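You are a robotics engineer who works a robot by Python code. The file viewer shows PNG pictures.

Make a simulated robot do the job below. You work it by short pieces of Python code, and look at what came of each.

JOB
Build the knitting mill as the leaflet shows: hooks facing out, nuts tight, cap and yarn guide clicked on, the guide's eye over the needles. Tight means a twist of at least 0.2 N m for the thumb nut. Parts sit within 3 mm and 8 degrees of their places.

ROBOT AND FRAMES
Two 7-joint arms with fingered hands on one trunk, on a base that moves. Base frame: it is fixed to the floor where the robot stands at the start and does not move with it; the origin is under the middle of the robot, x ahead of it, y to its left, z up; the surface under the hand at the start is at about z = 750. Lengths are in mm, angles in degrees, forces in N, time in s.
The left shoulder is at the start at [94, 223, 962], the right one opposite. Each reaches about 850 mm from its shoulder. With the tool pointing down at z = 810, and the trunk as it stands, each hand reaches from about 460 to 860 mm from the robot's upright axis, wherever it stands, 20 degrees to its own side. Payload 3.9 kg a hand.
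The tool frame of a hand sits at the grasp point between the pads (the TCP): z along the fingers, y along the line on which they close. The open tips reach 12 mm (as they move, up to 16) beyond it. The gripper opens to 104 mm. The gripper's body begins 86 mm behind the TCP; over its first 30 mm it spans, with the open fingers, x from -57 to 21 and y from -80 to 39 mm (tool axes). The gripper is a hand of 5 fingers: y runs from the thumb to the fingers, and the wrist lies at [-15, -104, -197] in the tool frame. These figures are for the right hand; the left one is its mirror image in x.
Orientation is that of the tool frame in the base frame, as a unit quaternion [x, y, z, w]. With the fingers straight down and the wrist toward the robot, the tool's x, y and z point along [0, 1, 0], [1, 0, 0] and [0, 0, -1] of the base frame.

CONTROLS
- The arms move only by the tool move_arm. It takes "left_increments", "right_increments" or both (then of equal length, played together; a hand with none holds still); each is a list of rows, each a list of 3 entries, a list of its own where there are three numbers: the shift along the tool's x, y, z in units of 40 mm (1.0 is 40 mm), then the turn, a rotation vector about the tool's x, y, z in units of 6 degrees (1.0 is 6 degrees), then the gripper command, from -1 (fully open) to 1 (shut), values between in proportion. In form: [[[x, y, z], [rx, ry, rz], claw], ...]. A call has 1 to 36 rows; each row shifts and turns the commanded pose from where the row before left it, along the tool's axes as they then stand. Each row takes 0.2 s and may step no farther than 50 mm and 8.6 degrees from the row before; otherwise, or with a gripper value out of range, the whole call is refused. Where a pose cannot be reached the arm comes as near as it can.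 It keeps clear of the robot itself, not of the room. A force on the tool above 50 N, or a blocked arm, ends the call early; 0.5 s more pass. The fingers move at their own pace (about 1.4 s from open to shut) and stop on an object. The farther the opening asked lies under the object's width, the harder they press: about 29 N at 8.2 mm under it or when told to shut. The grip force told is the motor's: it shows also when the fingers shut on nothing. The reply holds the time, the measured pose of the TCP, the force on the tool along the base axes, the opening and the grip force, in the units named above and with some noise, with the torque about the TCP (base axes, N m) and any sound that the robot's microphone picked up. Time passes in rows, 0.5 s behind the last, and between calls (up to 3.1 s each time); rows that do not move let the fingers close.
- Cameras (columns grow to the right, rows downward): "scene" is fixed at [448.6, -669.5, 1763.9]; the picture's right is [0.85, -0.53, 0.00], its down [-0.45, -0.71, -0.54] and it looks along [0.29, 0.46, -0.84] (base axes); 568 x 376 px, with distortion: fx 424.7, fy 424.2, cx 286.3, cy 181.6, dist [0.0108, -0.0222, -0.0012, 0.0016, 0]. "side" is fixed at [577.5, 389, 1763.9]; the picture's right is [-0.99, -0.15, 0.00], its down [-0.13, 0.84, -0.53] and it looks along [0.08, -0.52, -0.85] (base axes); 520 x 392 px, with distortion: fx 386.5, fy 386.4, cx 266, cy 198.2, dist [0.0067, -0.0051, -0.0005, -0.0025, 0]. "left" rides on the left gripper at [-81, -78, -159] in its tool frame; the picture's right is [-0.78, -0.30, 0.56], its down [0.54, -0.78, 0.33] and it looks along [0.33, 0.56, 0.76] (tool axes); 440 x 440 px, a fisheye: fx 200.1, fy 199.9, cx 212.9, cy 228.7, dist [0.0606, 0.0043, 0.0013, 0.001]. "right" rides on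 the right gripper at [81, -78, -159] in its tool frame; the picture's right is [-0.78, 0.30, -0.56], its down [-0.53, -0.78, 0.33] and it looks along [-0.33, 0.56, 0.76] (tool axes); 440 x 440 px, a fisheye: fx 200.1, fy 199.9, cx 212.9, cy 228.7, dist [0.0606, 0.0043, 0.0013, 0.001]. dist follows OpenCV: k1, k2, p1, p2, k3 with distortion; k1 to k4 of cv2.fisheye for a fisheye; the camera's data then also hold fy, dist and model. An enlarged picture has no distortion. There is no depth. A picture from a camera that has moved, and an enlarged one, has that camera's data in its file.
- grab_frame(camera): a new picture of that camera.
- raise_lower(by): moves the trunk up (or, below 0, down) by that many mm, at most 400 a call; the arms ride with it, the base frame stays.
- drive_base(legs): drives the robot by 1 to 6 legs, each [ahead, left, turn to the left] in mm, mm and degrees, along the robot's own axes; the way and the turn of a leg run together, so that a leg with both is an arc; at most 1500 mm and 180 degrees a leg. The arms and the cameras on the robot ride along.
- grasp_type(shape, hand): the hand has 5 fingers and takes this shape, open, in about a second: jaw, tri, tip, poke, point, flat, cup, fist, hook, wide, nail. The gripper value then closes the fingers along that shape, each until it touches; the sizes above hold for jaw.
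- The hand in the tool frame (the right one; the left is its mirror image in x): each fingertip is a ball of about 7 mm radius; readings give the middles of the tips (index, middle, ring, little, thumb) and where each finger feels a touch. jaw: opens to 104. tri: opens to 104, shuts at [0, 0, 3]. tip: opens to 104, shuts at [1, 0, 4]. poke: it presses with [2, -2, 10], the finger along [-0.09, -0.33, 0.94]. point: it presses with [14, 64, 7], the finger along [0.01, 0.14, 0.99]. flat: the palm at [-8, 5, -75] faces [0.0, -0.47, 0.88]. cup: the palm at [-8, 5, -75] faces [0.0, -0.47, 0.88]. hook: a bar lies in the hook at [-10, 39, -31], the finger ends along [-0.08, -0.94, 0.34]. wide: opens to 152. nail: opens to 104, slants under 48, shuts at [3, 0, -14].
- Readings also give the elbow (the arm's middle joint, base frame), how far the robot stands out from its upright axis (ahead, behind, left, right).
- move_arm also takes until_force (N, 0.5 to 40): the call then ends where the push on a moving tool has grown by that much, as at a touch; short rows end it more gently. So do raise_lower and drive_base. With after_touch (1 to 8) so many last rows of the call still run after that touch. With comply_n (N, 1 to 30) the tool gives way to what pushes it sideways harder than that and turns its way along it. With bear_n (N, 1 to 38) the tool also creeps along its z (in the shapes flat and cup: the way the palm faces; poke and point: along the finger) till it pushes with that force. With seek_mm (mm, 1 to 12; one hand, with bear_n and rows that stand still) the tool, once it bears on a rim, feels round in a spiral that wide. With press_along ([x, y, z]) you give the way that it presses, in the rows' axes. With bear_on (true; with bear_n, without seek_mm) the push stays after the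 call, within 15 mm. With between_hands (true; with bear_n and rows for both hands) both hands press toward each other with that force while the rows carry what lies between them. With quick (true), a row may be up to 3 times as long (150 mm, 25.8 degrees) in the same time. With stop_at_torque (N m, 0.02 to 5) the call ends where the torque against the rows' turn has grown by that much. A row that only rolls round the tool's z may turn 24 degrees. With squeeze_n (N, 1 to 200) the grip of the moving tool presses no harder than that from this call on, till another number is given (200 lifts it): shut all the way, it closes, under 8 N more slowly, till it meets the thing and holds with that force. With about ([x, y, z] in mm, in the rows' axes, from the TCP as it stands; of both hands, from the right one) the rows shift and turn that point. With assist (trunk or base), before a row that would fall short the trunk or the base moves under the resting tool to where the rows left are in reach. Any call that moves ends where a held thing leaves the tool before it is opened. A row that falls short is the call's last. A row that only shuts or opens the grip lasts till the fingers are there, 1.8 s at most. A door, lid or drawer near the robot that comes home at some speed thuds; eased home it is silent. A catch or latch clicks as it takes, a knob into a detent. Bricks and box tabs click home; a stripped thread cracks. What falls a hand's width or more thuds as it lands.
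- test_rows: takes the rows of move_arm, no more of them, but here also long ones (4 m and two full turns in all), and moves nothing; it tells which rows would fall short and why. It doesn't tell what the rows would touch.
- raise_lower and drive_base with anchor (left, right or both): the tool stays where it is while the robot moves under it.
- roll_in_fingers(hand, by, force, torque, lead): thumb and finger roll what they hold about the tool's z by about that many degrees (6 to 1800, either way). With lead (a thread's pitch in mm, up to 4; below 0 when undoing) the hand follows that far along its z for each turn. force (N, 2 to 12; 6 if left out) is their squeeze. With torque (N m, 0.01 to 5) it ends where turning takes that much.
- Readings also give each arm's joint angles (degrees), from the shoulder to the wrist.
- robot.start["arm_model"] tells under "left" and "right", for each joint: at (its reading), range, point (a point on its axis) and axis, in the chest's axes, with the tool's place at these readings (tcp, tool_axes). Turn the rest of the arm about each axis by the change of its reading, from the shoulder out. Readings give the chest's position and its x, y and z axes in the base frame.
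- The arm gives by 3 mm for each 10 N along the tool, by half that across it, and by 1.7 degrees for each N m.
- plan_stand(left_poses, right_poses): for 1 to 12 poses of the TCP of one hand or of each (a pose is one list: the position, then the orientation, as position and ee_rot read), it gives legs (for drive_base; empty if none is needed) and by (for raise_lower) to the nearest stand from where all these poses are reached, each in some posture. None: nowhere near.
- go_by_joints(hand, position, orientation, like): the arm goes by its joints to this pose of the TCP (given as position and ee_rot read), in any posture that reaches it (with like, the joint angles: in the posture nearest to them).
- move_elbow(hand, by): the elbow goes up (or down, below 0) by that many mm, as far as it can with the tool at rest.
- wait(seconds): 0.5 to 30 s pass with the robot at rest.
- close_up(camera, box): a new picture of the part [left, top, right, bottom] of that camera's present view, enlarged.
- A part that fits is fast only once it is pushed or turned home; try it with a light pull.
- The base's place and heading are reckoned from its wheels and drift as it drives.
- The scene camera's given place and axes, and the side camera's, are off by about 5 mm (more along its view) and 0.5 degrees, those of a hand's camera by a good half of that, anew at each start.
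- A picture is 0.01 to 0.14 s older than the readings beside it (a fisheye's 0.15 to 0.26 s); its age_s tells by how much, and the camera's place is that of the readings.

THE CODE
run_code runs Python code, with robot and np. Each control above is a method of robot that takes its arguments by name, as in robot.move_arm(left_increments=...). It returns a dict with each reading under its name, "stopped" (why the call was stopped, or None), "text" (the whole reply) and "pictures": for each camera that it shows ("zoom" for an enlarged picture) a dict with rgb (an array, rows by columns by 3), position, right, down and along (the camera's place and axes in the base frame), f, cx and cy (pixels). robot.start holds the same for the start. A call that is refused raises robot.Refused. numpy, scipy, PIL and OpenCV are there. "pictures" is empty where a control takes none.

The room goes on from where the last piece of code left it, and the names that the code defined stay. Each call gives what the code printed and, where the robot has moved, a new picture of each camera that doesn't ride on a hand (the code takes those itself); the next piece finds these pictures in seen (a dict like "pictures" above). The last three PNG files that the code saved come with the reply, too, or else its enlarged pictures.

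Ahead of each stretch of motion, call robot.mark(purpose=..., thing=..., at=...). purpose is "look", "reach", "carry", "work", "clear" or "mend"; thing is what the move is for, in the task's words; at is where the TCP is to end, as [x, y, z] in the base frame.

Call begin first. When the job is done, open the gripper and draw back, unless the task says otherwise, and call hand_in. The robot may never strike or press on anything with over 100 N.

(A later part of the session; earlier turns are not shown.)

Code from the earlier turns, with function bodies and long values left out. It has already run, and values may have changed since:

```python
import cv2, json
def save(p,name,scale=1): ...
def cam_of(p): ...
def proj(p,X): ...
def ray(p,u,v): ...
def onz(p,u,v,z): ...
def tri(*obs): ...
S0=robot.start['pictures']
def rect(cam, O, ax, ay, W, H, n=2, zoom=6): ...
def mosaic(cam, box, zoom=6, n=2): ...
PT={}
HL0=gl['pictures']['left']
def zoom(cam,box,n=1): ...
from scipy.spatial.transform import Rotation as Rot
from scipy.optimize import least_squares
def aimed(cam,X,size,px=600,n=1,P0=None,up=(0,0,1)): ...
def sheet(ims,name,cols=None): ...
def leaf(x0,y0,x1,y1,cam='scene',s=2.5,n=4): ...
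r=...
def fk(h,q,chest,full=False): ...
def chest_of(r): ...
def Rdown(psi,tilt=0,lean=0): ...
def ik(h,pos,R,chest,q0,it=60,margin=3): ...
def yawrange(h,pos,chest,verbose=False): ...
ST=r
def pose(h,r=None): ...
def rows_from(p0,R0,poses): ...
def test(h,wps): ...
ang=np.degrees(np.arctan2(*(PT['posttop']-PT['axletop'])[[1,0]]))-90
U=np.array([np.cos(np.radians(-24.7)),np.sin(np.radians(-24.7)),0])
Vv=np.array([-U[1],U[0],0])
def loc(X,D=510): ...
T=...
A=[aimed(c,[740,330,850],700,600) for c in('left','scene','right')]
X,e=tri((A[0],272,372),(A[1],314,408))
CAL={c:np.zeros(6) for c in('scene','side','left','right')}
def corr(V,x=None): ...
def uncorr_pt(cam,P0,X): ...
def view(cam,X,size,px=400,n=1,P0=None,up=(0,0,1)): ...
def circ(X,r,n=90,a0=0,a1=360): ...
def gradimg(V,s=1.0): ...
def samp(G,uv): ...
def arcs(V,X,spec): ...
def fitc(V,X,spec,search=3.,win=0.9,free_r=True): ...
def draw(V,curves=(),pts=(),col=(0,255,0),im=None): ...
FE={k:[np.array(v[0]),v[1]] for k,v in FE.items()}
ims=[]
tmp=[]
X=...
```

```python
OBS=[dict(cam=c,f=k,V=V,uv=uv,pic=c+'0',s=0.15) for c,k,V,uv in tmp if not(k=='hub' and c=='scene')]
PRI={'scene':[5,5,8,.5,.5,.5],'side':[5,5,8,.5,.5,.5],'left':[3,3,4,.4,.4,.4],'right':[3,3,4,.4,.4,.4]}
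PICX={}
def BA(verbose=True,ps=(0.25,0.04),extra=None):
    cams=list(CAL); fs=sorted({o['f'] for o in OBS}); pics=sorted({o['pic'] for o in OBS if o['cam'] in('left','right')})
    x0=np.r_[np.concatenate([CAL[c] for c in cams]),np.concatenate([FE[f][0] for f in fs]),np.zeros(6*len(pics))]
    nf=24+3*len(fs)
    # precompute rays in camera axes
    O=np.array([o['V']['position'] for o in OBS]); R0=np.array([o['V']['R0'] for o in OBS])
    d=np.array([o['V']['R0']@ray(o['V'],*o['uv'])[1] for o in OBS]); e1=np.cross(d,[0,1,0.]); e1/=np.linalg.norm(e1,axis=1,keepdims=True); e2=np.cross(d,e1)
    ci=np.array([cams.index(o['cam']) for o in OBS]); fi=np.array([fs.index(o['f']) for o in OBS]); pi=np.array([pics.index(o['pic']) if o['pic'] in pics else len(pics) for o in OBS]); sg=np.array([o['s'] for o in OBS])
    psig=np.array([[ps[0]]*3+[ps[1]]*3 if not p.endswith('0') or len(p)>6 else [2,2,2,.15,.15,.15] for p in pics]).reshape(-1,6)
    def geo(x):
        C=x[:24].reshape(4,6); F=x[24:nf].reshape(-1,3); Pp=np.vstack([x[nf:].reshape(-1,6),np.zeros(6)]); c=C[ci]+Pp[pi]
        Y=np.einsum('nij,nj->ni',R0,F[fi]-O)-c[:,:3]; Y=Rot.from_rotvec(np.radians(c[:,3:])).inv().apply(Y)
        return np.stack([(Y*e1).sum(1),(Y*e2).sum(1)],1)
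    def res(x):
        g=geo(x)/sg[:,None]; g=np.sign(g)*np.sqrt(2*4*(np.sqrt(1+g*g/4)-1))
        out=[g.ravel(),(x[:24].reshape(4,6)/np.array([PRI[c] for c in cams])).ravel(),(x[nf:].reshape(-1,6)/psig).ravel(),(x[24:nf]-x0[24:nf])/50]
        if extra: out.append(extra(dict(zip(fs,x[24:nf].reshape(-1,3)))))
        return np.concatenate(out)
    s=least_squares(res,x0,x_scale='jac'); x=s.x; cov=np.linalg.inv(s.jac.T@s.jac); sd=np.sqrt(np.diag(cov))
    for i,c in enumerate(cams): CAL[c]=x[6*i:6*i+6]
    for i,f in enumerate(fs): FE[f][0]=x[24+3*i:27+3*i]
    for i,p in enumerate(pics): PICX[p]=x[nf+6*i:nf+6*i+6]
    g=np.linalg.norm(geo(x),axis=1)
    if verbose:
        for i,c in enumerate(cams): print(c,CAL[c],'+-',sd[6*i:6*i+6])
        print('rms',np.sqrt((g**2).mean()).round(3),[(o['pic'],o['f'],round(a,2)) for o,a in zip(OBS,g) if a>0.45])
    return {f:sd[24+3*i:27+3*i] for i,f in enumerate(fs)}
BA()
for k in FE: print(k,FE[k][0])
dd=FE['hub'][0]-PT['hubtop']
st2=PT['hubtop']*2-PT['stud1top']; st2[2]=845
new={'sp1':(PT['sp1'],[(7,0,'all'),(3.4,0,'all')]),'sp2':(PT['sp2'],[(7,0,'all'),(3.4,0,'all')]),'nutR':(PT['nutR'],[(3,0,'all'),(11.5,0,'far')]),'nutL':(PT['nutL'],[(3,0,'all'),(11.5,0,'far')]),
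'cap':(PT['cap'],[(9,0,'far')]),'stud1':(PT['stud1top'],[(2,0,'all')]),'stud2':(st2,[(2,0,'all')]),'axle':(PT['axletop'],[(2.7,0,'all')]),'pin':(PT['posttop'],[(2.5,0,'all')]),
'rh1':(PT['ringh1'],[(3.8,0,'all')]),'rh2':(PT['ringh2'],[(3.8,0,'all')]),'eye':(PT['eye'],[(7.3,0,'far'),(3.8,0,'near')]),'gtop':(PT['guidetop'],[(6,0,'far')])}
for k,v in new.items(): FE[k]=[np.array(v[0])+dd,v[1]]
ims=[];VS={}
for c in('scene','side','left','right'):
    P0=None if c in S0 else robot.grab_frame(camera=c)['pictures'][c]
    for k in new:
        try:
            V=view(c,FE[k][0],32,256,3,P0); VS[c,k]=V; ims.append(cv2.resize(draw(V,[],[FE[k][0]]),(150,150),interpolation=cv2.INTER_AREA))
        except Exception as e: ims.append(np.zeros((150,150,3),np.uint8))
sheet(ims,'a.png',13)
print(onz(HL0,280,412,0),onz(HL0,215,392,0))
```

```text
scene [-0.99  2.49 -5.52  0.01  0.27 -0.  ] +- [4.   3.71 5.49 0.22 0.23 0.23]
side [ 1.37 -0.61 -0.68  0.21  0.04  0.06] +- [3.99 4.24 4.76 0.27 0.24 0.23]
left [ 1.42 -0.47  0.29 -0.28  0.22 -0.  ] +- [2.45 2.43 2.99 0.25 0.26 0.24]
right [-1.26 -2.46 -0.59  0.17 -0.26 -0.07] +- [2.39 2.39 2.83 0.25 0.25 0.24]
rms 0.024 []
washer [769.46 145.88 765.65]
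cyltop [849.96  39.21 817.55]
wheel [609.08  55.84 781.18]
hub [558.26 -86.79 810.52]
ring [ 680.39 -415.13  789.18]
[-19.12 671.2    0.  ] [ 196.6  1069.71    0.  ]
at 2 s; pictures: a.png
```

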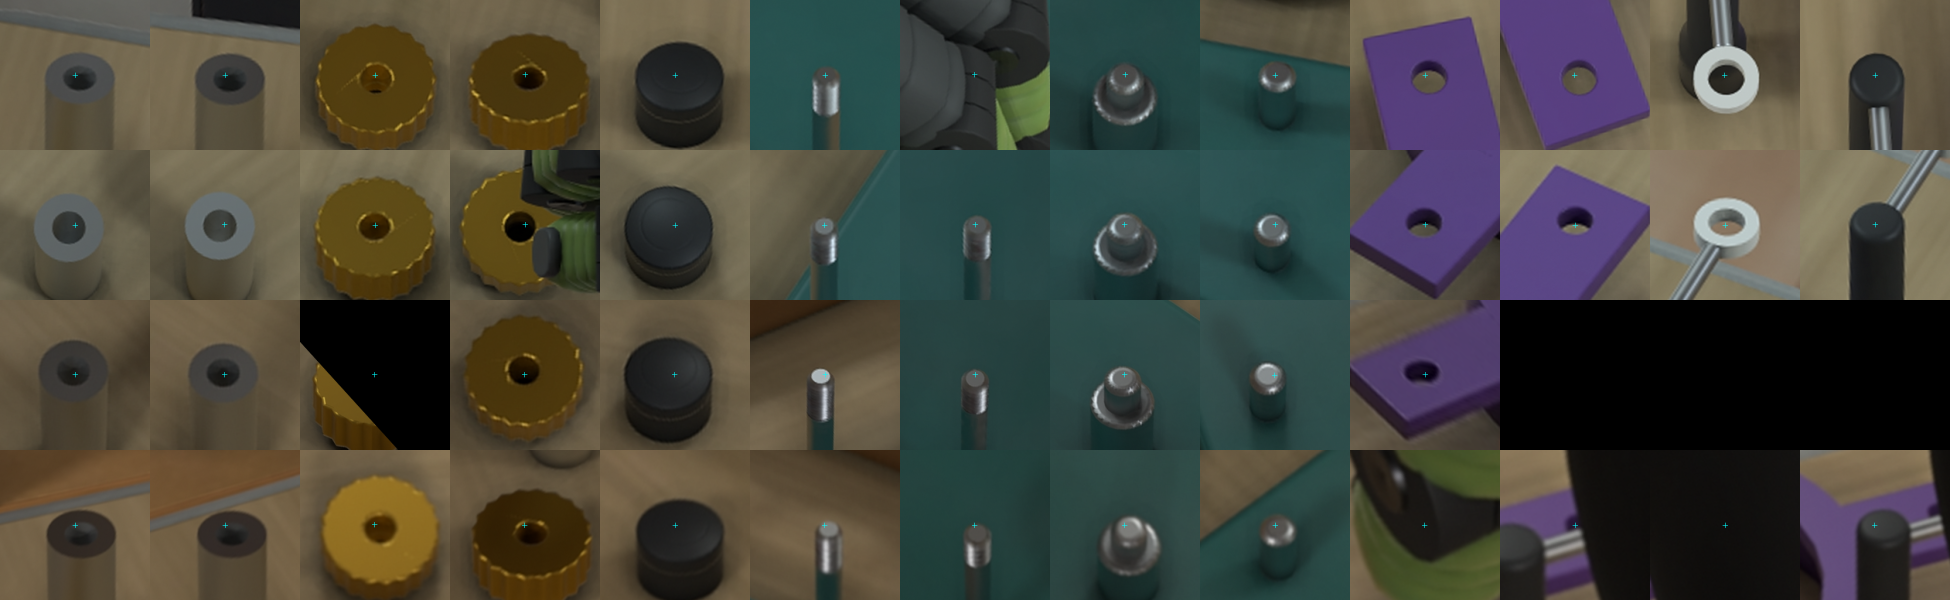

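```python
skip={('scene','stud2'),('side','nutL'),('left','nutR'),('left','rh2'),('left','eye'),('left','gtop'),('right','rh1'),('right','rh2'),('right','eye'),('right','gtop')}
FE['sp1'][1]=FE['sp2'][1]=[(7.4,0,'far'),(7.4,0,'near'),(3.5,0,'all')]
FE['eye'][1]=[(7,0,'far'),(3.7,0,'near')]
FE['rh1'][1]=FE['rh2'][1]=[(3.7,0,'all')]
FE['nutR'][1]=FE['nutL'][1]=[(3.4,0,'all')]
FE['cap'][1]=[(9.4,-.5,'far')]
FE['stud1'][1]=FE['stud2'][1]=[(3,-1,'far')]
FE['axle'][1]=[(4,-1.2,'far')];FE['pin'][1]=[(4,-1.2,'far')];FE['gtop'][1]=[(5.9,-1,'far')]
ims=[]
for c in('scene','side','left','right'):
    for k in new:
        if (c,k) in skip or (c,k) not in VS: ims.append(np.zeros((150,150,3),np.uint8)); continue
        V=VS[c,k]; X2,sp2,ql=fitc(V,FE[k][0],FE[k][1],search=1.6,win=0.6,free_r=k in('sp1','sp2','eye','rh1','rh2'))
        ims.append(cv2.resize(draw(V,[arcs(V,X2,sp2)[0][::4]],[X2]),(150,150),interpolation=cv2.INTER_AREA))
        OBS.append(dict(cam=c,f=k,V=V['raw'],uv=proj(V,X2)[0],pic=c+'0',s=0.15 if k in('sp1','sp2','eye','rh1','rh2') else 0.3))
sheet(ims,'a.png',13)
BA()
for k in FE: print(k,FE[k][0],end='; ')
robot.mark(purpose='reach',thing='washer (stand square to the bench first)',at=[660,92,1054])
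ST=robot.drive_base(legs=[[67,147,-24.7]]); print(ST['text'])
```

```text
scene [-2.21  1.77 -6.13 -0.04  0.34 -0.03] +- [3.55 3.4  5.24 0.2  0.2  0.2 ]
side [ 1.63 -0.87 -0.64  0.15  0.    0.06] +- [3.22 3.14 4.62 0.2  0.21 0.2 ]
left [ 1.62 -0.63  0.63 -0.33  0.17  0.06] +- [2.37 2.31 2.77 0.23 0.22 0.22]
right [-0.99 -2.5  -0.47  0.14 -0.3  -0.12] +- [2.32 2.33 2.74 0.23 0.23 0.22]
rms 0.106 []
washer [770.07 146.51 764.09]; cyltop [850.62  39.64 816.18]; wheel [609.43  56.28 779.67]; hub [558.65 -86.73 808.75]; ring [ 680.94 -415.1   787.36]; sp1 [636.71 201.7  809.97]; sp2 [691.06 176.56 810.02]; nutR [ 517.59 -243.92  773.03]; nutL [606.29 176.93 774.38]; cap [750.62  67.83 773.37]; stud1 [ 627.25 -118.21  844.75]; stud2 [489.52 -54.67 843.96]; axle [ 524.39 -159.52  806.2 ]; pin [589.6  -18.   793.21]; rh1 [ 714.21 -346.99  787.19]; rh2 [ 647.81 -483.43  786.76]; eye [ 582.71 -438.27  867.9 ]; gtop [ 597.13 -407.04  870.46]; time: 3.6
left_position: [661.1, 87.0, 1054.0]
left_ee_rot: [0.844, 0.536, -0.001, -0.002]
left_wrist_force: [-0.5, 1.0, -0.2]
left_wrist_torque: [-0.01, -0.01, 0.04]
left_gripper_width: 103.5
left_finger_force: 0.1
left_shape: jaw
left_fingertips: [[-5.0, 58.1, 2.7], [11.0, 58.1, 4.3], [27.8, 60.4, 0.3], [42.2, 57.3, -18.9], [0.1, -58.6, 1.6]]
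left_joint angles: [122.0, 39.3, -51.8, 99.3, 75.5, -115.3, 51.0]
left_elbow: [584.1, 359.4, 1039.1]
right_position: [379.3, -245.0, 1078.7]
right_ee_rot: [0.845, 0.535, -0.001, -0.002]
right_wrist_force: [0.8, -0.8, 0.6]
right_wrist_torque: [0.0, -0.02, 0.0]
right_gripper_width: 103.5
right_finger_force: 0.1
right_shape: jaw
right_fingertips: [[6.1, 57.2, 2.3], [-10.6, 58.5, 4.2], [-28.3, 59.2, 0.0], [-43.3, 56.7, -19.1], [0.1, -59.1, 2.0]]
right_joint angles: [139.6, 50.8, -60.2, 113.0, 98.0, -115.3, 63.2]
right_elbow: [147.5, -411.2, 1087.5]
trunk travel left (down, up): [-100.0, 291.0]
robot x, y, heading: [97.6, 132.2, -25.2]
stands out: [604.0, 446.0, 498.0, 542.0]
chest position: [149.5, 103.6, 972.7]
chest axes: [[0.8636, -0.4067, -0.2981], [0.426, 0.9047, -0.0001], [0.2698, -0.1269, 0.9545]]
at 4 s; pictures: scene, side, a.png
```

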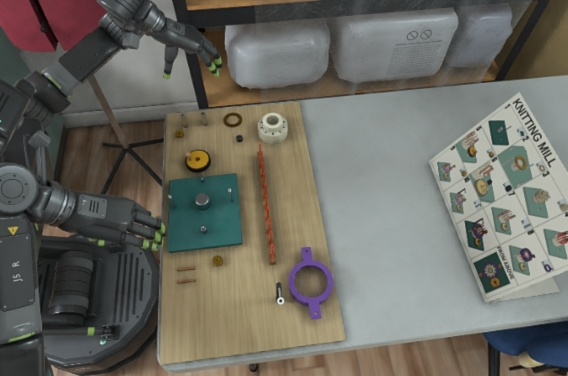

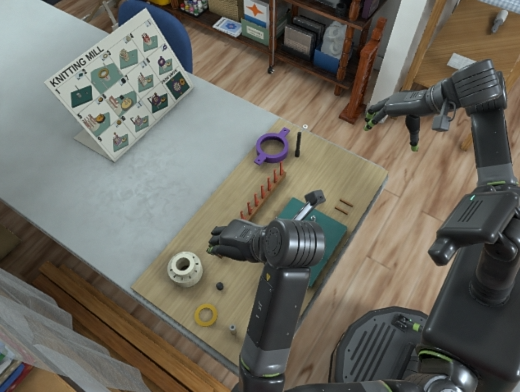

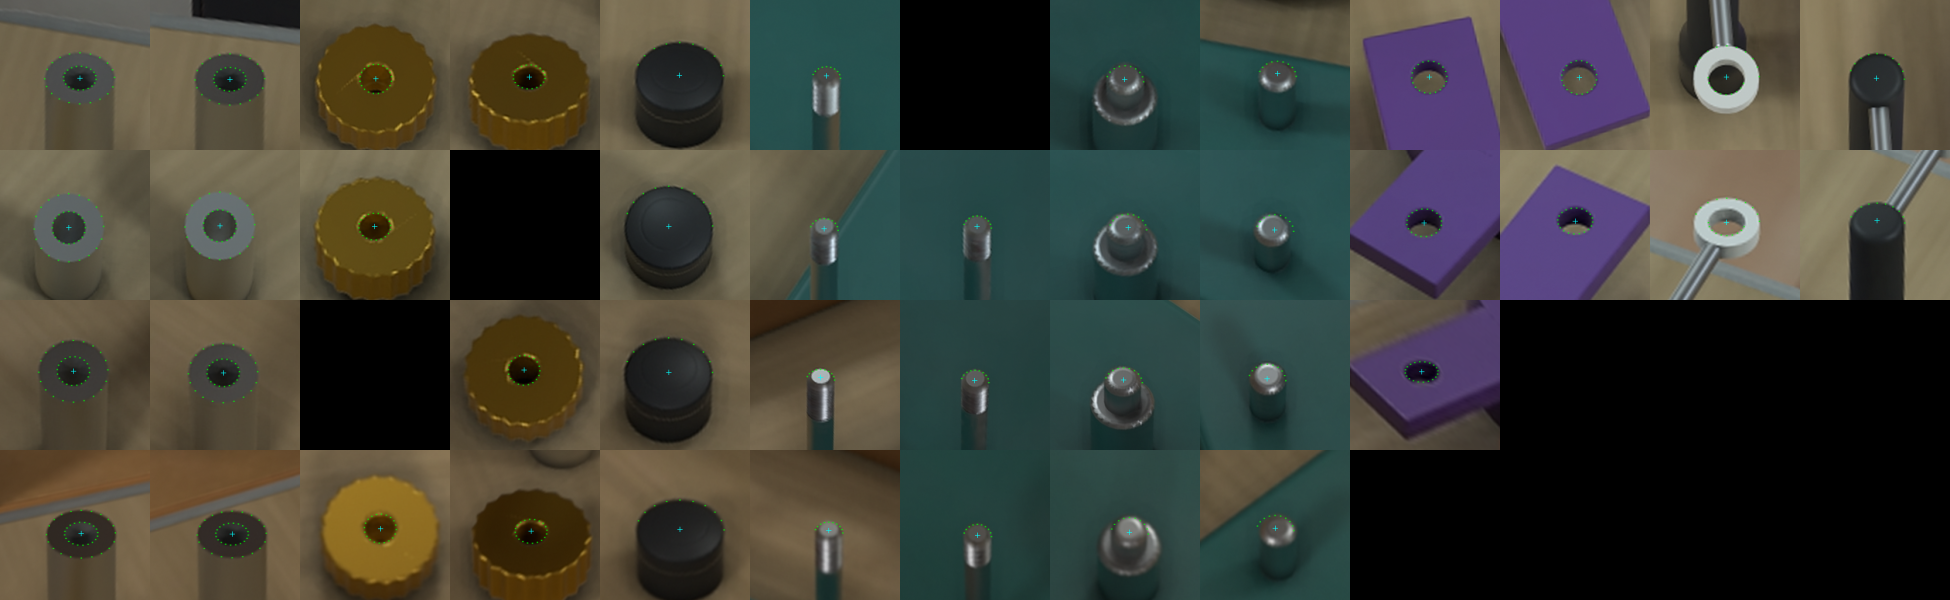

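```python
SMALL=('sp1','sp2','eye','rh1','rh2'); BIG=('washer','cyltop','wheel','hub','ring')
FE['washer'][1]=[(28.9,0,'far'),(18.5,0,'near')];FE['cyltop'][1]=[(29.5,0,'all'),(18.4,0,'all')];FE['wheel'][1]=[(31,0,'all'),(7.3,0,'near')]
def inview(P0,X,m=205):
    uv=proj(P0,X)[0]; return (np.array(X)-P0['position'])@P0['along']>20 and np.hypot(uv[0]-P0['cx'],uv[1]-P0['cy'])<m+25 and 12<uv[0]<428 and 12<uv[1]<428
def observe(cam,feats,tag,search=2.,n=2,minq=0.5,tile=150):
    P0=None if cam in S0 else robot.grab_frame(camera=cam)['pictures'][cam]; ims=[];out=[]
    for k in feats:
        X,sp=FE[k]
        if P0 is not None and not inview(P0,X): continue
        V=view(cam,X,2*sp[0][0]+14+2*search,360,n,P0); X2,sp2,ql=fitc(V,X,sp,search=search,win=0.7,free_r=k in SMALL+BIG)
        im=cv2.resize(draw(V,[arcs(V,X2,sp2)[0][::2]],[X2]),(tile,tile),interpolation=cv2.INTER_AREA); cv2.putText(im,k+(' ' if ql>=minq else ' X'),(2,12),0,.45,(255,255,255),1); ims.append(im)
        out.append('%s %s q%.2f'%(k,(X2-X)[:2].round(1),ql))
        if ql>=minq: OBS.append(dict(cam=cam,f=k,V=V['raw'],uv=proj(V,X2)[0],pic=cam+'_'+tag,s=0.15 if k in SMALL+BIG else 0.3))
    print(cam,'; '.join(out)); return ims
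def drop(pic,fs):
    global OBS; OBS=[o for o in OBS if not(o['pic']==pic and o['f'] in fs)]
ims=observe('left',['wheel','hub','cyltop','washer','ring'],'a',search=9)+observe('right',['wheel','hub','cyltop','washer','ring'],'a',search=9)
sheet(ims,'a.png',10)
def tips(h,r=None):
    r=r or ST; p,R=pose(h,r); return p+np.array(r[h+'_fingertips'])@R.T
def ball(V,X,r=7):
    a=X-V['position']; a/=np.linalg.norm(a); e1=np.cross(a,[0,0,1.]); e1/=np.linalg.norm(e1); e2=np.cross(a,e1); t=np.linspace(0,2*np.pi,24,endpoint=False)
    return X+r*(np.cos(t)[:,None]*e1+np.sin(t)[:,None]*e2)
ims=[]
for h in('left','right'):
    T=tips(h)
    for c in(h,'scene','side'):
        for i in(0,4):
            V=view(c,T[i],50,300,2); ims.append(draw(V,[ball(V,t) for t in T],T))
sheet(ims,'b.png',6)
```

```text
left wheel [2.2 0. ] q0.85; hub [2.2 0.3] q0.71; cyltop [1.4 0.1] q0.85; washer [ 1.6 -0.1] q0.86; ring [1.8 1.7] q0.63
right wheel [-2.9 -2.5] q0.80; hub [-2.6 -1.6] q0.73; cyltop [-5.3 -2.9] q0.83; washer [-4.4 -3.2] q0.58; ring [-4.1  0.5] q0.66
at 4 s; pictures: a.png, b.png
```

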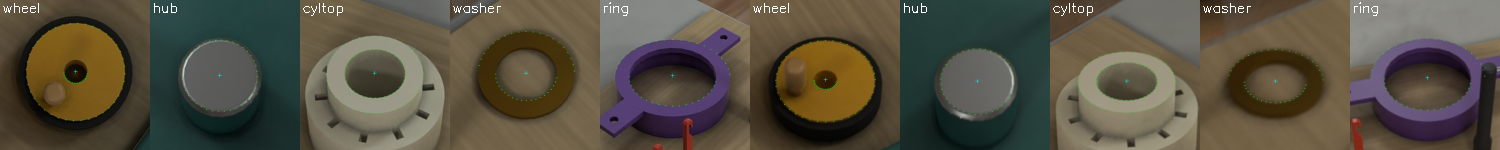

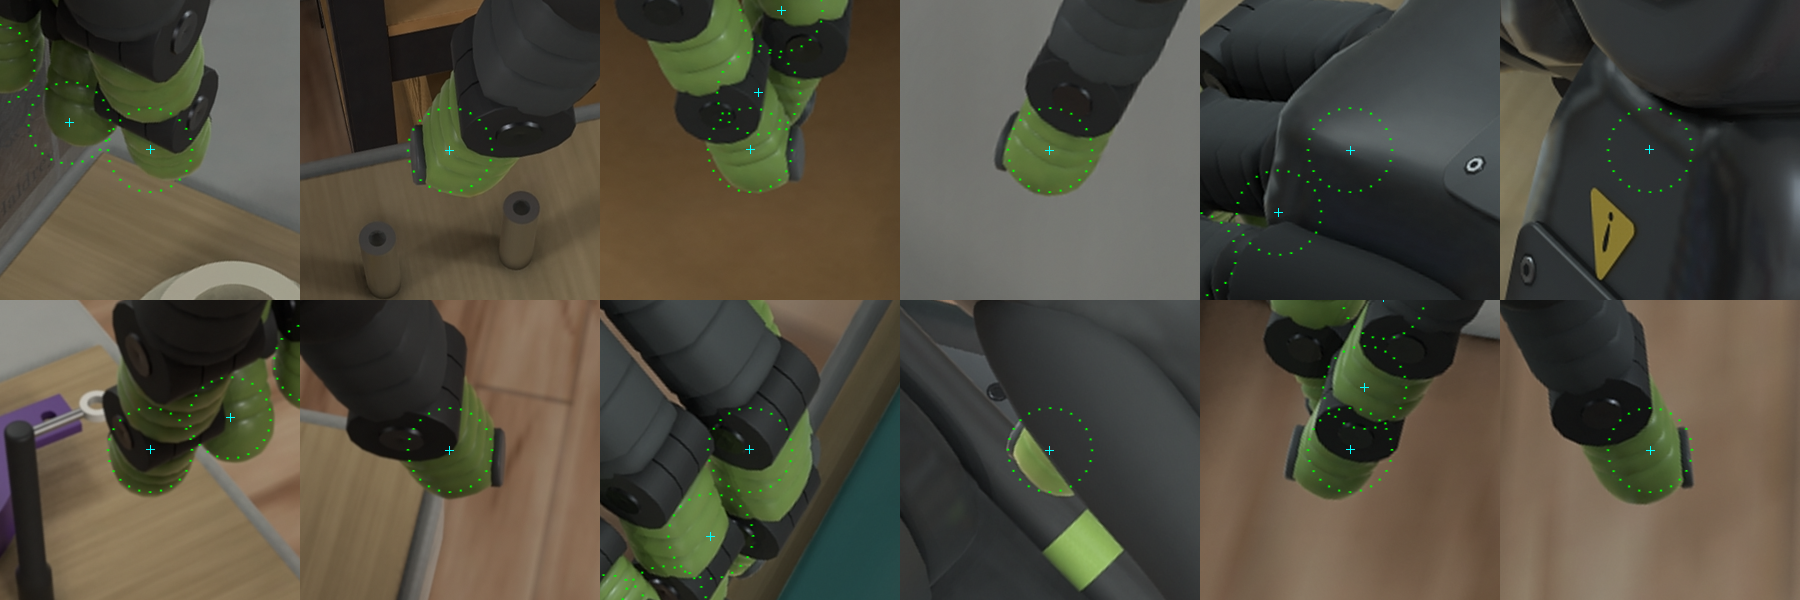

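```python
ims=observe('left',['sp1','sp2','nutL','cap','stud1','stud2','axle','pin','rh1','rh2','eye'],'a',search=3.5)
BA()
ims+=observe('right',['sp1','sp2','nutR','cap','stud1','stud2','axle','pin','rh1','rh2','eye'],'a',search=2.5)
ims+=observe('scene',['stud2'],'a',search=1.5)
BA(); sheet(ims,'a.png',12)
H0=-24.7
def Rl(psi,tilt=0,lean=0): return Rdown(psi+H0,tilt,lean)
def gv(w): return 1-2*w/104.
GR={'left':-1.,'right':-1.}
def plan(h,wps,v=42.,w=8.0,blend=25.,ease=True,start=None):
    """wps: list of (pos,R,grip or None). Returns poses per row on a corner-rounded path."""
    p0,R0=start or pose(h); P=[p0];Rs=[R0];G=[GR[h]]
    for p,R,g in wps: P.append(np.array(p,float)); Rs.append(Rs[-1] if R is None else R); G.append(G[-1] if g is None else g)
    dp=[];dr=[];dg=[];pp=[];seg=[]
    D=[];Q=[];GG=[]
    for i in range(len(P)-1):
        rv=Rot.from_matrix(Rs[i].T@Rs[i+1]).as_rotvec(); L=max(np.linalg.norm(P[i+1]-P[i])/v,np.degrees(np.linalg.norm(rv))/w,1e-3); n=max(1,int(np.ceil(L*20)))
        for t in np.arange(1,n+1)/n:
            D.append(P[i]+t*(P[i+1]-P[i])); Q.append(Rs[i]@Rot.from_rotvec(t*rv).as_matrix()); GG.append(G[i]+t*(G[i+1]-G[i]))
    D=np.array([P[0]]+D);Q=np.array([Rs[0]]+Q);GG=np.array([G[0]]+GG)
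    k=int(blend/v*20)
    if k>1:   # moving average rounds the corners and eases both ends
        def sm(A):
            A2=np.concatenate([np.repeat(A[:1],k,0),A,np.repeat(A[-1:],k,0)]); c=np.cumsum(np.concatenate([0*A2[:1],A2]),0); return (c[k+1:]-c[:-k-1])/(k+1)
        D,Q,GG=sm(D),sm(Q),sm(GG)
    n=int(np.ceil((len(D)-1)/20)); idx=np.round(np.arange(1,n+1)/n*(len(D)-1)).astype(int)
    return [(D[i],Rot.from_matrix(Q[i]).as_matrix(),GG[i]) for i in idx]
def brief(h,r=None):
    r=r or ST; p,R=pose(h,r); psi=np.degrees(np.arctan2(R[1,1],R[0,1]))-H0
    extra=[l for l in r['text'].split('\n') if not l.startswith(('left_','right_','time','trunk','robot x','stands','chest'))]
    print(h,'t',r['time'],'p',p,'psi %.1f'%psi,'z',np.round(R[:2,2]*57.3,1),'F',r[h+'_wrist_force'],r.get(h+'_mean force',''),'T',r[h+'_wrist_torque'],'w',r[h+'_gripper_width'],'gf',r[h+'_finger_force'],[ (k,v) for k,v in r.items() if k.startswith(h) and 'touch' in k],extra)
def run(h,poses,check=True,quiet=False,**kw):
    global ST
    p0,R0=pose(h); rows=rows_from(p0,R0,poses)
    if check:
        t=robot.test_rows(**{h+'_increments':rows[:36]})['text']
        if 'every row is in reach' not in t: raise RuntimeError(t)
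    for i in range(0,len(rows),36):
        ST=robot.move_arm(**{h+'_increments':rows[i:i+36]},**kw); GR[h]=rows[i:i+36][-1][2]
        if ST['stopped']: break
    if not quiet: brief(h); print('   err',pose(h)[0]-poses[-1][0],'rows',len(rows))
    return ST
def go(h,wps,v=42.,w=8.0,blend=25.,hold=0,**kw):
    ps=plan(h,wps,v,w,blend); return run(h,ps+[ps[-1]]*hold,**kw)
def F(k): return FE[k][0].copy()
Z=np.array([0,0,1.])
W=F('washer'); print(W)
robot.mark(purpose='reach',thing='washer',at=(W+[0,0,7]).tolist())
ST=robot.grasp_type(shape='tri',hand='left'); print(ST['left_fingertips'])
go('left',[(W+Z*90,Rl(-25),gv(74))])
print(ST['left_fingertips'],ST['left_elbow'],ST['chest position'])
```

```text
left sp1 [ 2.2 -0.2] q0.87; sp2 [ 2.1 -0.2] q0.92; nutL [ 2.2 -0.1] q0.50; cap [1.8 0. ] q0.92; stud1 [1.3 4.1] q0.31; stud2 [ 2.3 -0. ] q0.98; axle [1.9 0.3] q0.65; pin [2.  0.3] q0.54; rh1 [1.5 1.6] q0.79; rh2 [1.8 1.7] q0.73; eye [2.5 1.1] q0.95
scene [ 0.33  3.74 -7.27  0.    0.27  0.03] +- [3.2  3.02 4.72 0.16 0.17 0.18]
side [ 0.38 -3.86 -1.37 -0.04  0.03  0.04] +- [2.93 2.75 4.44 0.16 0.17 0.18]
left [ 3.81  0.35 -1.02 -0.3   0.01  0.09] +- [1.95 1.83 2.32 0.17 0.17 0.17]
right [-0.89 -2.86 -0.98  0.29 -0.37 -0.01] +- [1.87 1.83 2.2  0.18 0.16 0.18]
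rms 0.109 []
Traceback (most recent call last):
  File "code16", line 11, in observe
    V=view(cam,X,2*sp[0][0]+14+2*search,360,n,P0); X2,sp2,ql=fitc(V,X,sp,search=search,win=0.7,free_r=k in SMALL+BIG)
  File "code13", line 19, in view
    V=aimed(cam,uncorr_pt(cam,P0,X),size,px,n,P0,up); W=corr(V); W['raw']={k:v for k,v in V.items() if k!='rgb'}; return W
  File "code8", line 20, in aimed
    z=zoom(cam,[lo[0],lo[1],hi[0],hi[1]],n)
  File "code7", line 5, in zoom
    z=robot.close_up(camera=cam,box=[float(b) for b in box])['pictures']['zoom']
      ~~~~~~~~~~~~~~^^^^^^^^^^^^^^^^^^^^^^^^^^^^^^^^^^^^^^^^
Refused: -14.24659870842271 is not a number from 0 to 440
at 4 s; pictures: 529_zoom.png, 531_zoom.png, 532_zoom.png
```

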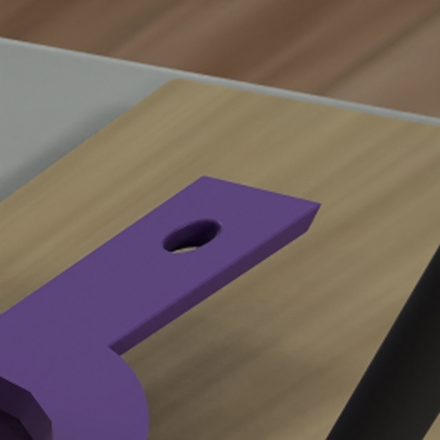

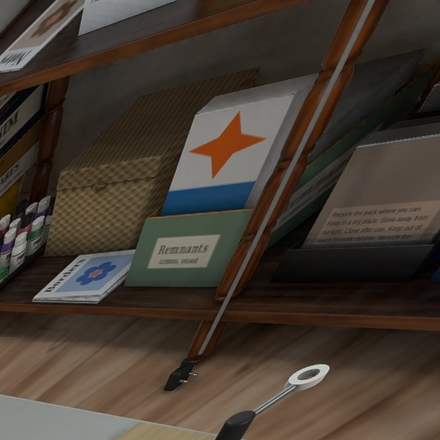

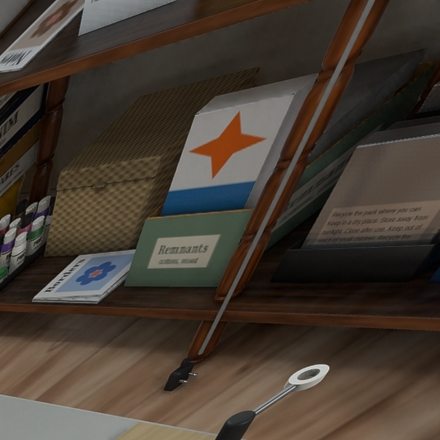

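```python
P0=robot.grab_frame(camera='right')['pictures']['right']
for k in FE: print(k,proj(P0,FE[k][0])[0],proj(P0,uncorr_pt('right',P0,FE[k][0]))[0],inview(P0,FE[k][0]))
save(P0,'a.png',1)
```

```text
washer [ 19.43 123.72] [ 21.34 125.82] True
cyltop [64.78 99.17] [ 66.52 101.33] True
wheel [ 25.79 173.77] [ 27.79 175.93] True
hub [ 77.58 197.8 ] [ 79.53 200.08] True
ring [199.33 189.  ] [200.91 190.99] True
sp1 [-27.05 146.29] [-24.9  148.46] False
sp2 [ -7.57 130.58] [ -5.52 132.77] False
nutR [139.22 231.49] [141.01 233.61] True
nutL [-18.87 167.73] [-16.74 169.81] False
cap [ 42.09 131.6 ] [ 43.95 133.73] True
stud1 [ 98.96 166.36] [100.82 168.71] True
stud2 [ 54.04 218.34] [ 56.15 220.73] True
axle [106.95 218.14] [108.86 220.39] True
pin [ 52.  183.6] [ 53.97 185.82] True
rh1 [179.72 174.37] [181.33 176.4 ] True
rh2 [217.87 203.2 ] [219.42 205.13] True
eye [223.43 207.96] [225.03 210.07] True
gtop [213.96 200.15] [215.57 202.31] True
at 4 s; pictures: a.png
```

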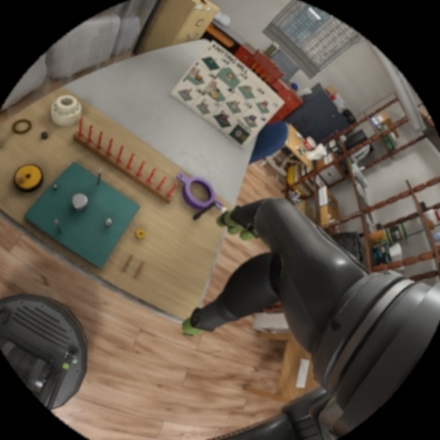

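```python
print(S0.keys()); S0={k:S0[k] for k in('scene','side')}
ims=observe('right',['nutR','cap','stud1','stud2','axle','pin','rh1','rh2','eye'],'a',search=2.5)
ims+=observe('scene',['stud2'],'a',search=1.5)
BA(); sheet(ims,'a.png',12)
H0=-24.7
def Rl(psi,tilt=0,lean=0): return Rdown(psi+H0,tilt,lean)
def gv(w): return 1-2*w/104.
GR={'left':-1.,'right':-1.}
def plan(h,wps,v=42.,w=8.0,blend=25.,ease=True,start=None):
    """wps: list of (pos,R,grip or None). Returns poses per row on a corner-rounded path."""
    p0,R0=start or pose(h); P=[p0];Rs=[R0];G=[GR[h]]
    for p,R,g in wps: P.append(np.array(p,float)); Rs.append(Rs[-1] if R is None else R); G.append(G[-1] if g is None else g)
    D=[];Q=[];GG=[]
    for i in range(len(P)-1):
        rv=Rot.from_matrix(Rs[i].T@Rs[i+1]).as_rotvec(); L=max(np.linalg.norm(P[i+1]-P[i])/v,np.degrees(np.linalg.norm(rv))/w,1e-3); n=max(1,int(np.ceil(L*20)))
        for t in np.arange(1,n+1)/n:
            D.append(P[i]+t*(P[i+1]-P[i])); Q.append(Rs[i]@Rot.from_rotvec(t*rv).as_matrix()); GG.append(G[i]+t*(G[i+1]-G[i]))
    D=np.array([P[0]]+D);Q=np.array([Rs[0]]+Q);GG=np.array([G[0]]+GG)
    k=int(blend/v*20)
    if k>1:   # moving average rounds the corners and eases both ends
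        def sm(A):
            A2=np.concatenate([np.repeat(A[:1],k,0),A,np.repeat(A[-1:],k,0)]); c=np.cumsum(np.concatenate([0*A2[:1],A2]),0); return (c[k+1:]-c[:-k-1])/(k+1)
        D,Q,GG=sm(D),sm(Q),sm(GG)
    n=int(np.ceil((len(D)-1)/20)); idx=np.round(np.arange(1,n+1)/n*(len(D)-1)).astype(int)
    return [(D[i],Rot.from_matrix(Q[i]).as_matrix(),GG[i]) for i in idx]
def brief(h,r=None):
    r=r or ST; p,R=pose(h,r); psi=np.degrees(np.arctan2(R[1,1],R[0,1]))-H0
    known=('position','ee_rot','wrist_','gripper_width','finger_force','shape','fingertips','joint angles','elbow','mean force')
    extra=[l for l in r['text'].split('\n') if not (l.startswith(('time','trunk','robot x','stands','chest')) or (l.startswith(('left_','right_')) and l.split('_',1)[1].startswith(known)))]
    print(h,'t',r['time'],'p',p,'psi %.1f'%psi,'z',np.round(R[:2,2]*57.3,1),'F',r[h+'_wrist_force'],r.get(h+'_mean force',''),'T',r[h+'_wrist_torque'],'w',r[h+'_gripper_width'],'gf',r[h+'_finger_force'],extra)
def run(h,poses,check=True,quiet=False,**kw):
    global ST
    p0,R0=pose(h); rows=rows_from(p0,R0,poses)
    if check:
        t=robot.test_rows(**{h+'_increments':rows[:36]})['text']
        if 'every row is in reach' not in t: raise RuntimeError(t)
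    for i in range(0,len(rows),36):
        ST=robot.move_arm(**{h+'_increments':rows[i:i+36]},**kw); GR[h]=rows[i:i+36][-1][2]
        if ST['stopped']: break
    if not quiet: brief(h); print('   err',pose(h)[0]-poses[-1][0],'rows',len(rows))
    return ST
def go(h,wps,v=42.,w=8.0,blend=25.,hold=0,**kw):
    ps=plan(h,wps,v,w,blend); return run(h,ps+[ps[-1]]*hold,**kw)
def F(k): return FE[k][0].copy()
Z=np.array([0,0,1.])
W=F('washer'); print(W)
robot.mark(purpose='reach',thing='washer',at=(W+[0,0,3]).tolist())
ST=robot.grasp_type(shape='tri',hand='left'); print(ST['left_fingertips'])
go('left',[(W+Z*60,Rl(-25),gv(74))])
print(ST['left_fingertips'],ST['left_elbow'],ST['chest position'])
```

```text
dict_keys(['scene', 'right', 'left', 'side'])
right nutR [-0.3  0.1] q0.71; cap [-0.2 -0.2] q0.96; stud1 [-0.5  0. ] q0.54; stud2 [-0.2  0.4] q0.83; axle [-0.3  0.3] q0.52; pin [ 0.3 -0.4] q0.65; rh1 [-0.2 -0.2] q0.83; rh2 [-0.3 -0.4] q0.62; eye [-0.7  0.1] q0.66
scene stud2 [0.  0.8] q0.85
scene [ 0.15  4.29 -6.96  0.03  0.28  0.03] +- [3.19 2.96 4.7  0.16 0.17 0.18]
side [ 0.38 -3.16 -1.1  -0.    0.03  0.05] +- [2.92 2.71 4.43 0.16 0.17 0.18]
left [ 3.79  0.56 -0.9  -0.28  0.02  0.09] +- [1.95 1.82 2.32 0.17 0.17 0.17]
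right [-0.6  -3.39 -0.86  0.25 -0.4  -0.04] +- [1.85 1.8  2.18 0.18 0.16 0.17]
rms 0.132 [('right_a', 'pin', np.float64(0.52))]
[771.04 146.89 762.3 ]
[[-9.0, 58.4, 2.7], [8.8, 60.0, 4.2], [25.1, -7.3, -54.0], [34.7, -8.7, -57.8], [0.1, -58.6, 1.6]]
left t 7.2 p [769.8 148.9 823.1] psi -25.2 z [ 0.2 -0.2] F [-0.9, -0.4, 0.6]  T [0.01, 0.0, 0.01] w 73.6 gf 0.0 ["left joints allow a turn about the tool's z of: [100.0, -180.0]"]
   err [-1.24  2.01  0.8 ] rows 7
[[-8.3, 43.6, 4.6], [9.6, 43.6, 4.2], [25.7, -7.0, -54.9], [36.0, -8.0, -62.3], [-0.5, -44.1, 2.6]] [548.6, 476.0, 936.6] [149.3, 104.9, 971.9]
at 7 s; pictures: scene, side, a.png
```

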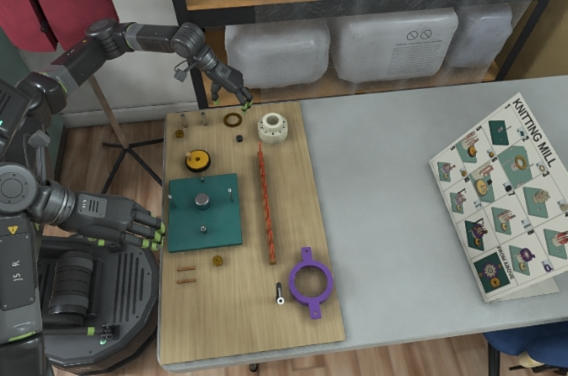

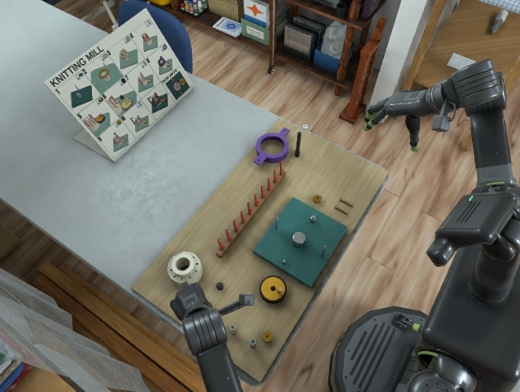

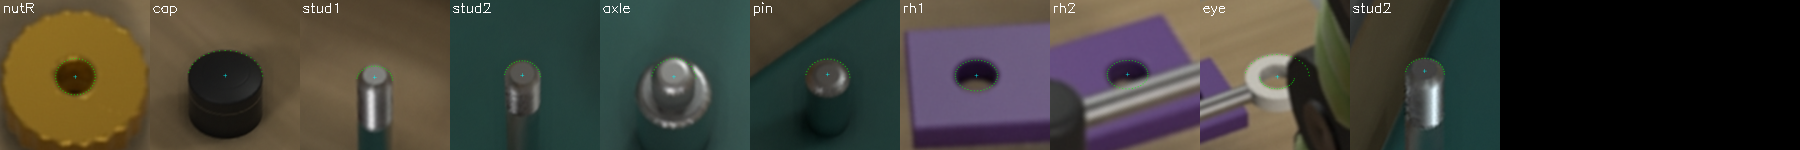

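```python
drop('right_a',['eye','pin','axle'])
A=[view('scene',[500,600,950],700,600),view('right',[500,600,950],700,600)]
o=[]
for V in A: o.append(draw(V,[circ([458,706,z],r) for z,r in((900,150),)]+[ball(V,np.array(ST['left_elbow']),60)],[]))
o.append(draw(HL0,[circ([458,706,900],150)]))
sheet(o,'b.png')
ims=observe('left',['washer','wheel','hub','cyltop','ring','cap','stud1','stud2','axle','pin','nutR','rh1','rh2','eye'],'b',search=3.5)
sheet(ims,'a.png',12); sd=BA(); print(F('washer'),sd['washer'],F('hub'),sd['hub'])
```

```text
left washer [-1.3 -1.8] q0.88; wheel [-3.7 -2.3] q0.80; cyltop [ 0.4 -4.1] q0.83; cap [-1.7 -3. ] q0.81; pin [-4.2 -3.9] q0.68; rh1 [-4.6  6.5] q0.60
scene [-5.82  1.61 -0.5   0.25  0.24 -0.36] +- [2.36 2.68 2.49 0.12 0.11 0.17]
side [10.18 -0.41  0.84  0.03 -0.39 -0.08] +- [2.46 2.27 2.54 0.11 0.14 0.14]
left [ 3.22  5.31 -5.37 -0.2  -0.35 -0.3 ] +- [1.59 1.35 1.99 0.11 0.12 0.16]
right [-2.97 -2.26 -4.36  0.68 -0.49 -0.09] +- [1.69 1.53 1.96 0.15 0.11 0.14]
rms 0.258 [('scene0', 'pin', np.float64(0.53)), ('left_b', 'pin', np.float64(0.46)), ('left_b', 'rh1', np.float64(2.0))]
[765.66 150.57 770.63] [1.27 1.32 2.43] [557.03 -82.1  813.18] [1.21 1.22 2.29]
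at 7 s; pictures: b.png, a.png
```

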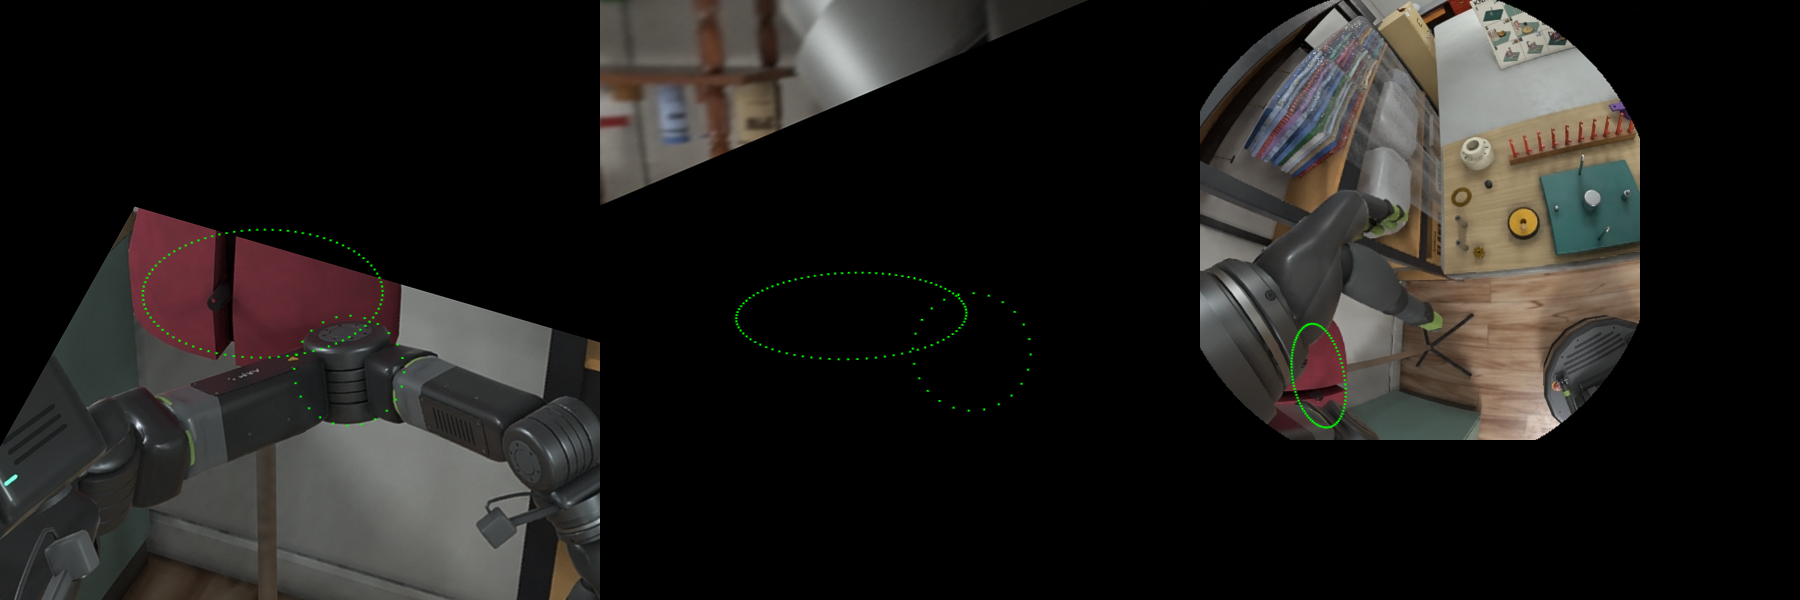

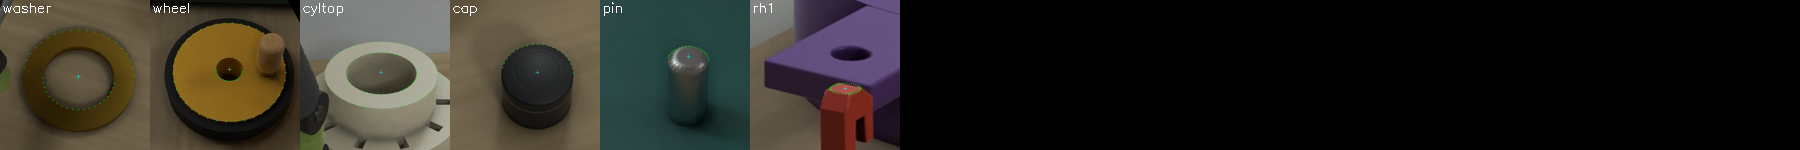

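```python
drop('left_b',['rh1']); sd=BA(); print(F('washer'),sd['washer'],F('hub'),sd['hub']); print(PICX)
for h in('left','right'):
    g=robot.grab_frame(camera=h)['pictures'][h]; p,R=pose(h)
    print(R.T@(g['position']-p),np.round(R.T@g['along'],4).tolist(),np.round(R.T@g['right'],4).tolist(), fk(h,ST[h+'_joint angles'],chest_of(ST))[0]-p)
for h in('left','right'):
    g=robot.start['pictures'][h]; p,R=pose(h,robot.start)
    print(R.T@(g['position']-p),np.round(R.T@g['along'],4).tolist(),np.round(R.T@g['right'],4).tolist())
print(ST['text'])
ims=[];h='left';T=tips(h)
for c in(h,'scene','side'):
    for i in(0,4):
        V=view(c,T[i],50,300,2); ims.append(draw(V,[ball(V,t) for t in T],T))
sheet(ims,'b.png',6)
```

```text
scene [-2.47  0.96  2.54  0.08  0.1  -0.09] +- [2.39 2.68 2.5  0.12 0.11 0.17]
side [ 3.39 -3.03  4.45 -0.06 -0.   -0.14] +- [2.56 2.3  2.56 0.11 0.15 0.14]
left [ 3.26  1.66 -2.98 -0.5   0.02 -0.05] +- [1.59 1.4  2.01 0.11 0.13 0.16]
right [-2.07 -4.56 -2.53  0.35 -0.52 -0.17] +- [1.69 1.54 1.97 0.16 0.11 0.14]
rms 0.123 []
[765.64 147.85 768.94] [1.27 1.35 2.43] [556.96 -84.01 812.89] [1.2  1.24 2.29]
{'left0': array([-0.5 , -2.76,  2.17, -0.09, -0.  ,  0.11]), 'right0': array([-0.  , -0.7 ,  1.84, -0.11, -0.04, -0.03]), 'left_a': array([ 0.06,  0.06, -0.16,  0.03,  0.01,  0.04]), 'right_a': array([-0.01, -0.02, -0.04,  0.01, -0.  ,  0.  ]), 'left_b': array([-0.03, -0.01,  0.11, -0.03, -0.01, -0.05])}
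[ -80.6   -77.5  -160.99] [0.3333, 0.5559, 0.7615] [-0.7765, -0.2964, 0.5562] [-2.18  1.44  2.88]
[  80.83  -78.81 -159.18] [-0.3335, 0.5562, 0.7611] [-0.7746, 0.2985, -0.5576] [-3.79  1.92  2.92]
[ -79.06  -79.04 -160.9 ] [0.3322, 0.5553, 0.7624] [-0.7765, -0.2978, 0.5554]
[  81.3  -78.  -160.7] [-0.3359, 0.5555, 0.7606] [-0.7758, 0.2947, -0.5578]
time: 7.2
left_position: [769.8, 148.9, 823.1]
left_ee_rot: [0.939, 0.343, 0.001, 0.002]
left_wrist_force: [-0.9, -0.4, 0.6]
left_wrist_torque: [0.01, 0.0, 0.01]
left_gripper_width: 73.6
left_finger_force: 0.0
left_shape: tri
left_fingertips: [[-8.3, 43.6, 4.6], [9.6, 43.6, 4.2], [25.7, -7.0, -54.9], [36.0, -8.0, -62.3], [-0.5, -44.1, 2.6]]
left_joint angles: [95.6, 63.0, -63.2, 98.6, 81.0, -70.0, 9.4]
left_elbow: [548.6, 476.0, 936.6]
right_position: [380.0, -243.5, 1079.1]
right_ee_rot: [0.845, 0.535, 0.0, -0.001]
right_wrist_force: [-0.5, -0.6, -0.1]
right_wrist_torque: [0.0, -0.02, 0.02]
right_gripper_width: 103.5
right_finger_force: 0.0
right_shape: jaw
right_fingertips: [[6.1, 57.2, 2.3], [-10.6, 58.5, 4.2], [-28.3, 59.2, 0.0], [-43.3, 56.7, -19.1], [0.1, -59.1, 2.0]]
right_joint angles: [140.0, 50.7, -60.0, 112.7, 98.2, -115.5, 63.2]
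right_elbow: [147.9, -408.1, 1086.8]
left joints allow a turn about the tool's z of: [100.0, -180.0]
trunk travel left (down, up): [-100.0, 291.0]
robot x, y, heading: [97.6, 132.2, -25.2]
stands out: [674.0, 446.0, 581.0, 541.0]
chest position: [149.3, 104.9, 971.9]
chest axes: [[0.8628, -0.4064, -0.3006], [0.426, 0.9047, -0.0004], [0.2721, -0.1277, 0.9538]]
at 7 s; pictures: b.png
```

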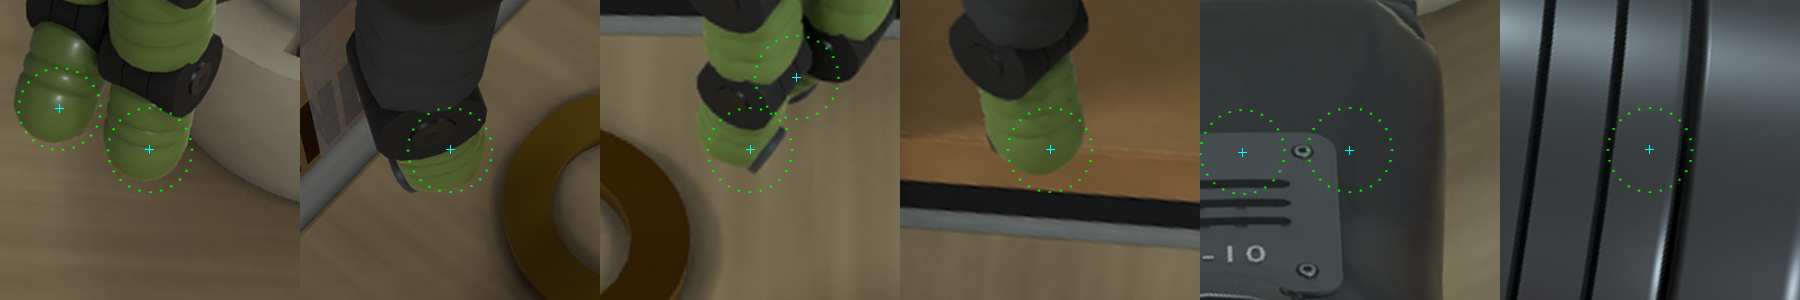

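```python
def green(V):
    a=V['rgb'].astype(np.float32)+3; s=a.sum(2); return np.minimum((a[...,1]-a[...,0])/s*2.2+0.0,(a[...,1]-a[...,2])/s)
def fittip(V,X,dirv,r=7.0,half=70,search=4.5):
    ppm=V['f']/np.linalg.norm(X-V['position']); g=cv2.GaussianBlur(np.clip(green(V),-0.02,0.10),(0,0),0.2*ppm)
    c=proj(V,X)[0]; d=proj(V,X+dirv)[0]-c; a0=np.arctan2(d[1],d[0]); t=a0+np.radians(np.linspace(-half,half,41)); n=np.stack([np.cos(t),np.sin(t)],1)
    s=np.arange(-search*ppm,search*ppm,0.5); sh=np.stack(np.meshgrid(s,s),-1).reshape(-1,1,2)
    sc=np.zeros(len(sh))
    for i in range(0,len(sh),20000):
        q=c+sh[i:i+20000]; sc[i:i+20000]=(samp(g,q+n*(r-.35)*ppm)-samp(g,q+n*(r+.35)*ppm)).mean(1)
    k=sc.argmax(); return c+sh[k,0],sc[k],c+sh[k,0]+n*r*ppm
TOBS=[]
def obstips(h,cams,idx,tag,add=True,r=7.0):
    T=tips(h); p,R=pose(h); ims=[]
    for c in cams:
        for i in idx:
            V=view(c,T[i],36,288,2); dv=R@np.array([0,0.25 if i==4 else -0.3,1]); uv,q,arc=fittip(V,T[i],dv,r)
            im=draw(V,[],[T[i]])
            for u,v in arc[::2]: cv2.circle(im,(int(u),int(v)),1,(255,0,255),-1)
            ims.append(cv2.resize(im,(200,200),interpolation=cv2.INTER_AREA)); print(h,c,i,((uv-proj(V,T[i])[0])/8).round(1),'q%.3f'%q)
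            if add: TOBS.append(dict(cam=c,V=V['raw'],uv=uv,X=T[i],pic=c+'_'+tag,h=h,i=i,tag=tag))
    return ims
ims=obstips('left',['left','scene'],[0,1,4],'b')+obstips('right',['right','side','scene'],[0,1,4],'b')
sheet(ims,'a.png',9)
```

```text
left left 0 [-0.8 -2.2] q0.088
left left 1 [-0.6 -1.6] q0.093
left left 4 [-1.4 -0.4] q0.076
left scene 0 [-1.8 -4.4] q0.083
left scene 1 [-1.3 -3.9] q0.024
left scene 4 [-1.9 -3.2] q0.100
right right 0 [-3.1 -0.8] q0.044
right right 1 [-2.6 -0.4] q0.075
right right 4 [-1.  2.] q0.059
right side 0 [-2.6  1.9] q0.086
right side 1 [3.1 0.1] q0.074
right side 4 [-1.9  2.1] q0.082
right scene 0 [1.9 2.7] q0.033
right scene 1 [-4.5 -2.6] q0.027
right scene 4 [ 2.9 -1.2] q0.029
at 7 s; pictures: a.png
```

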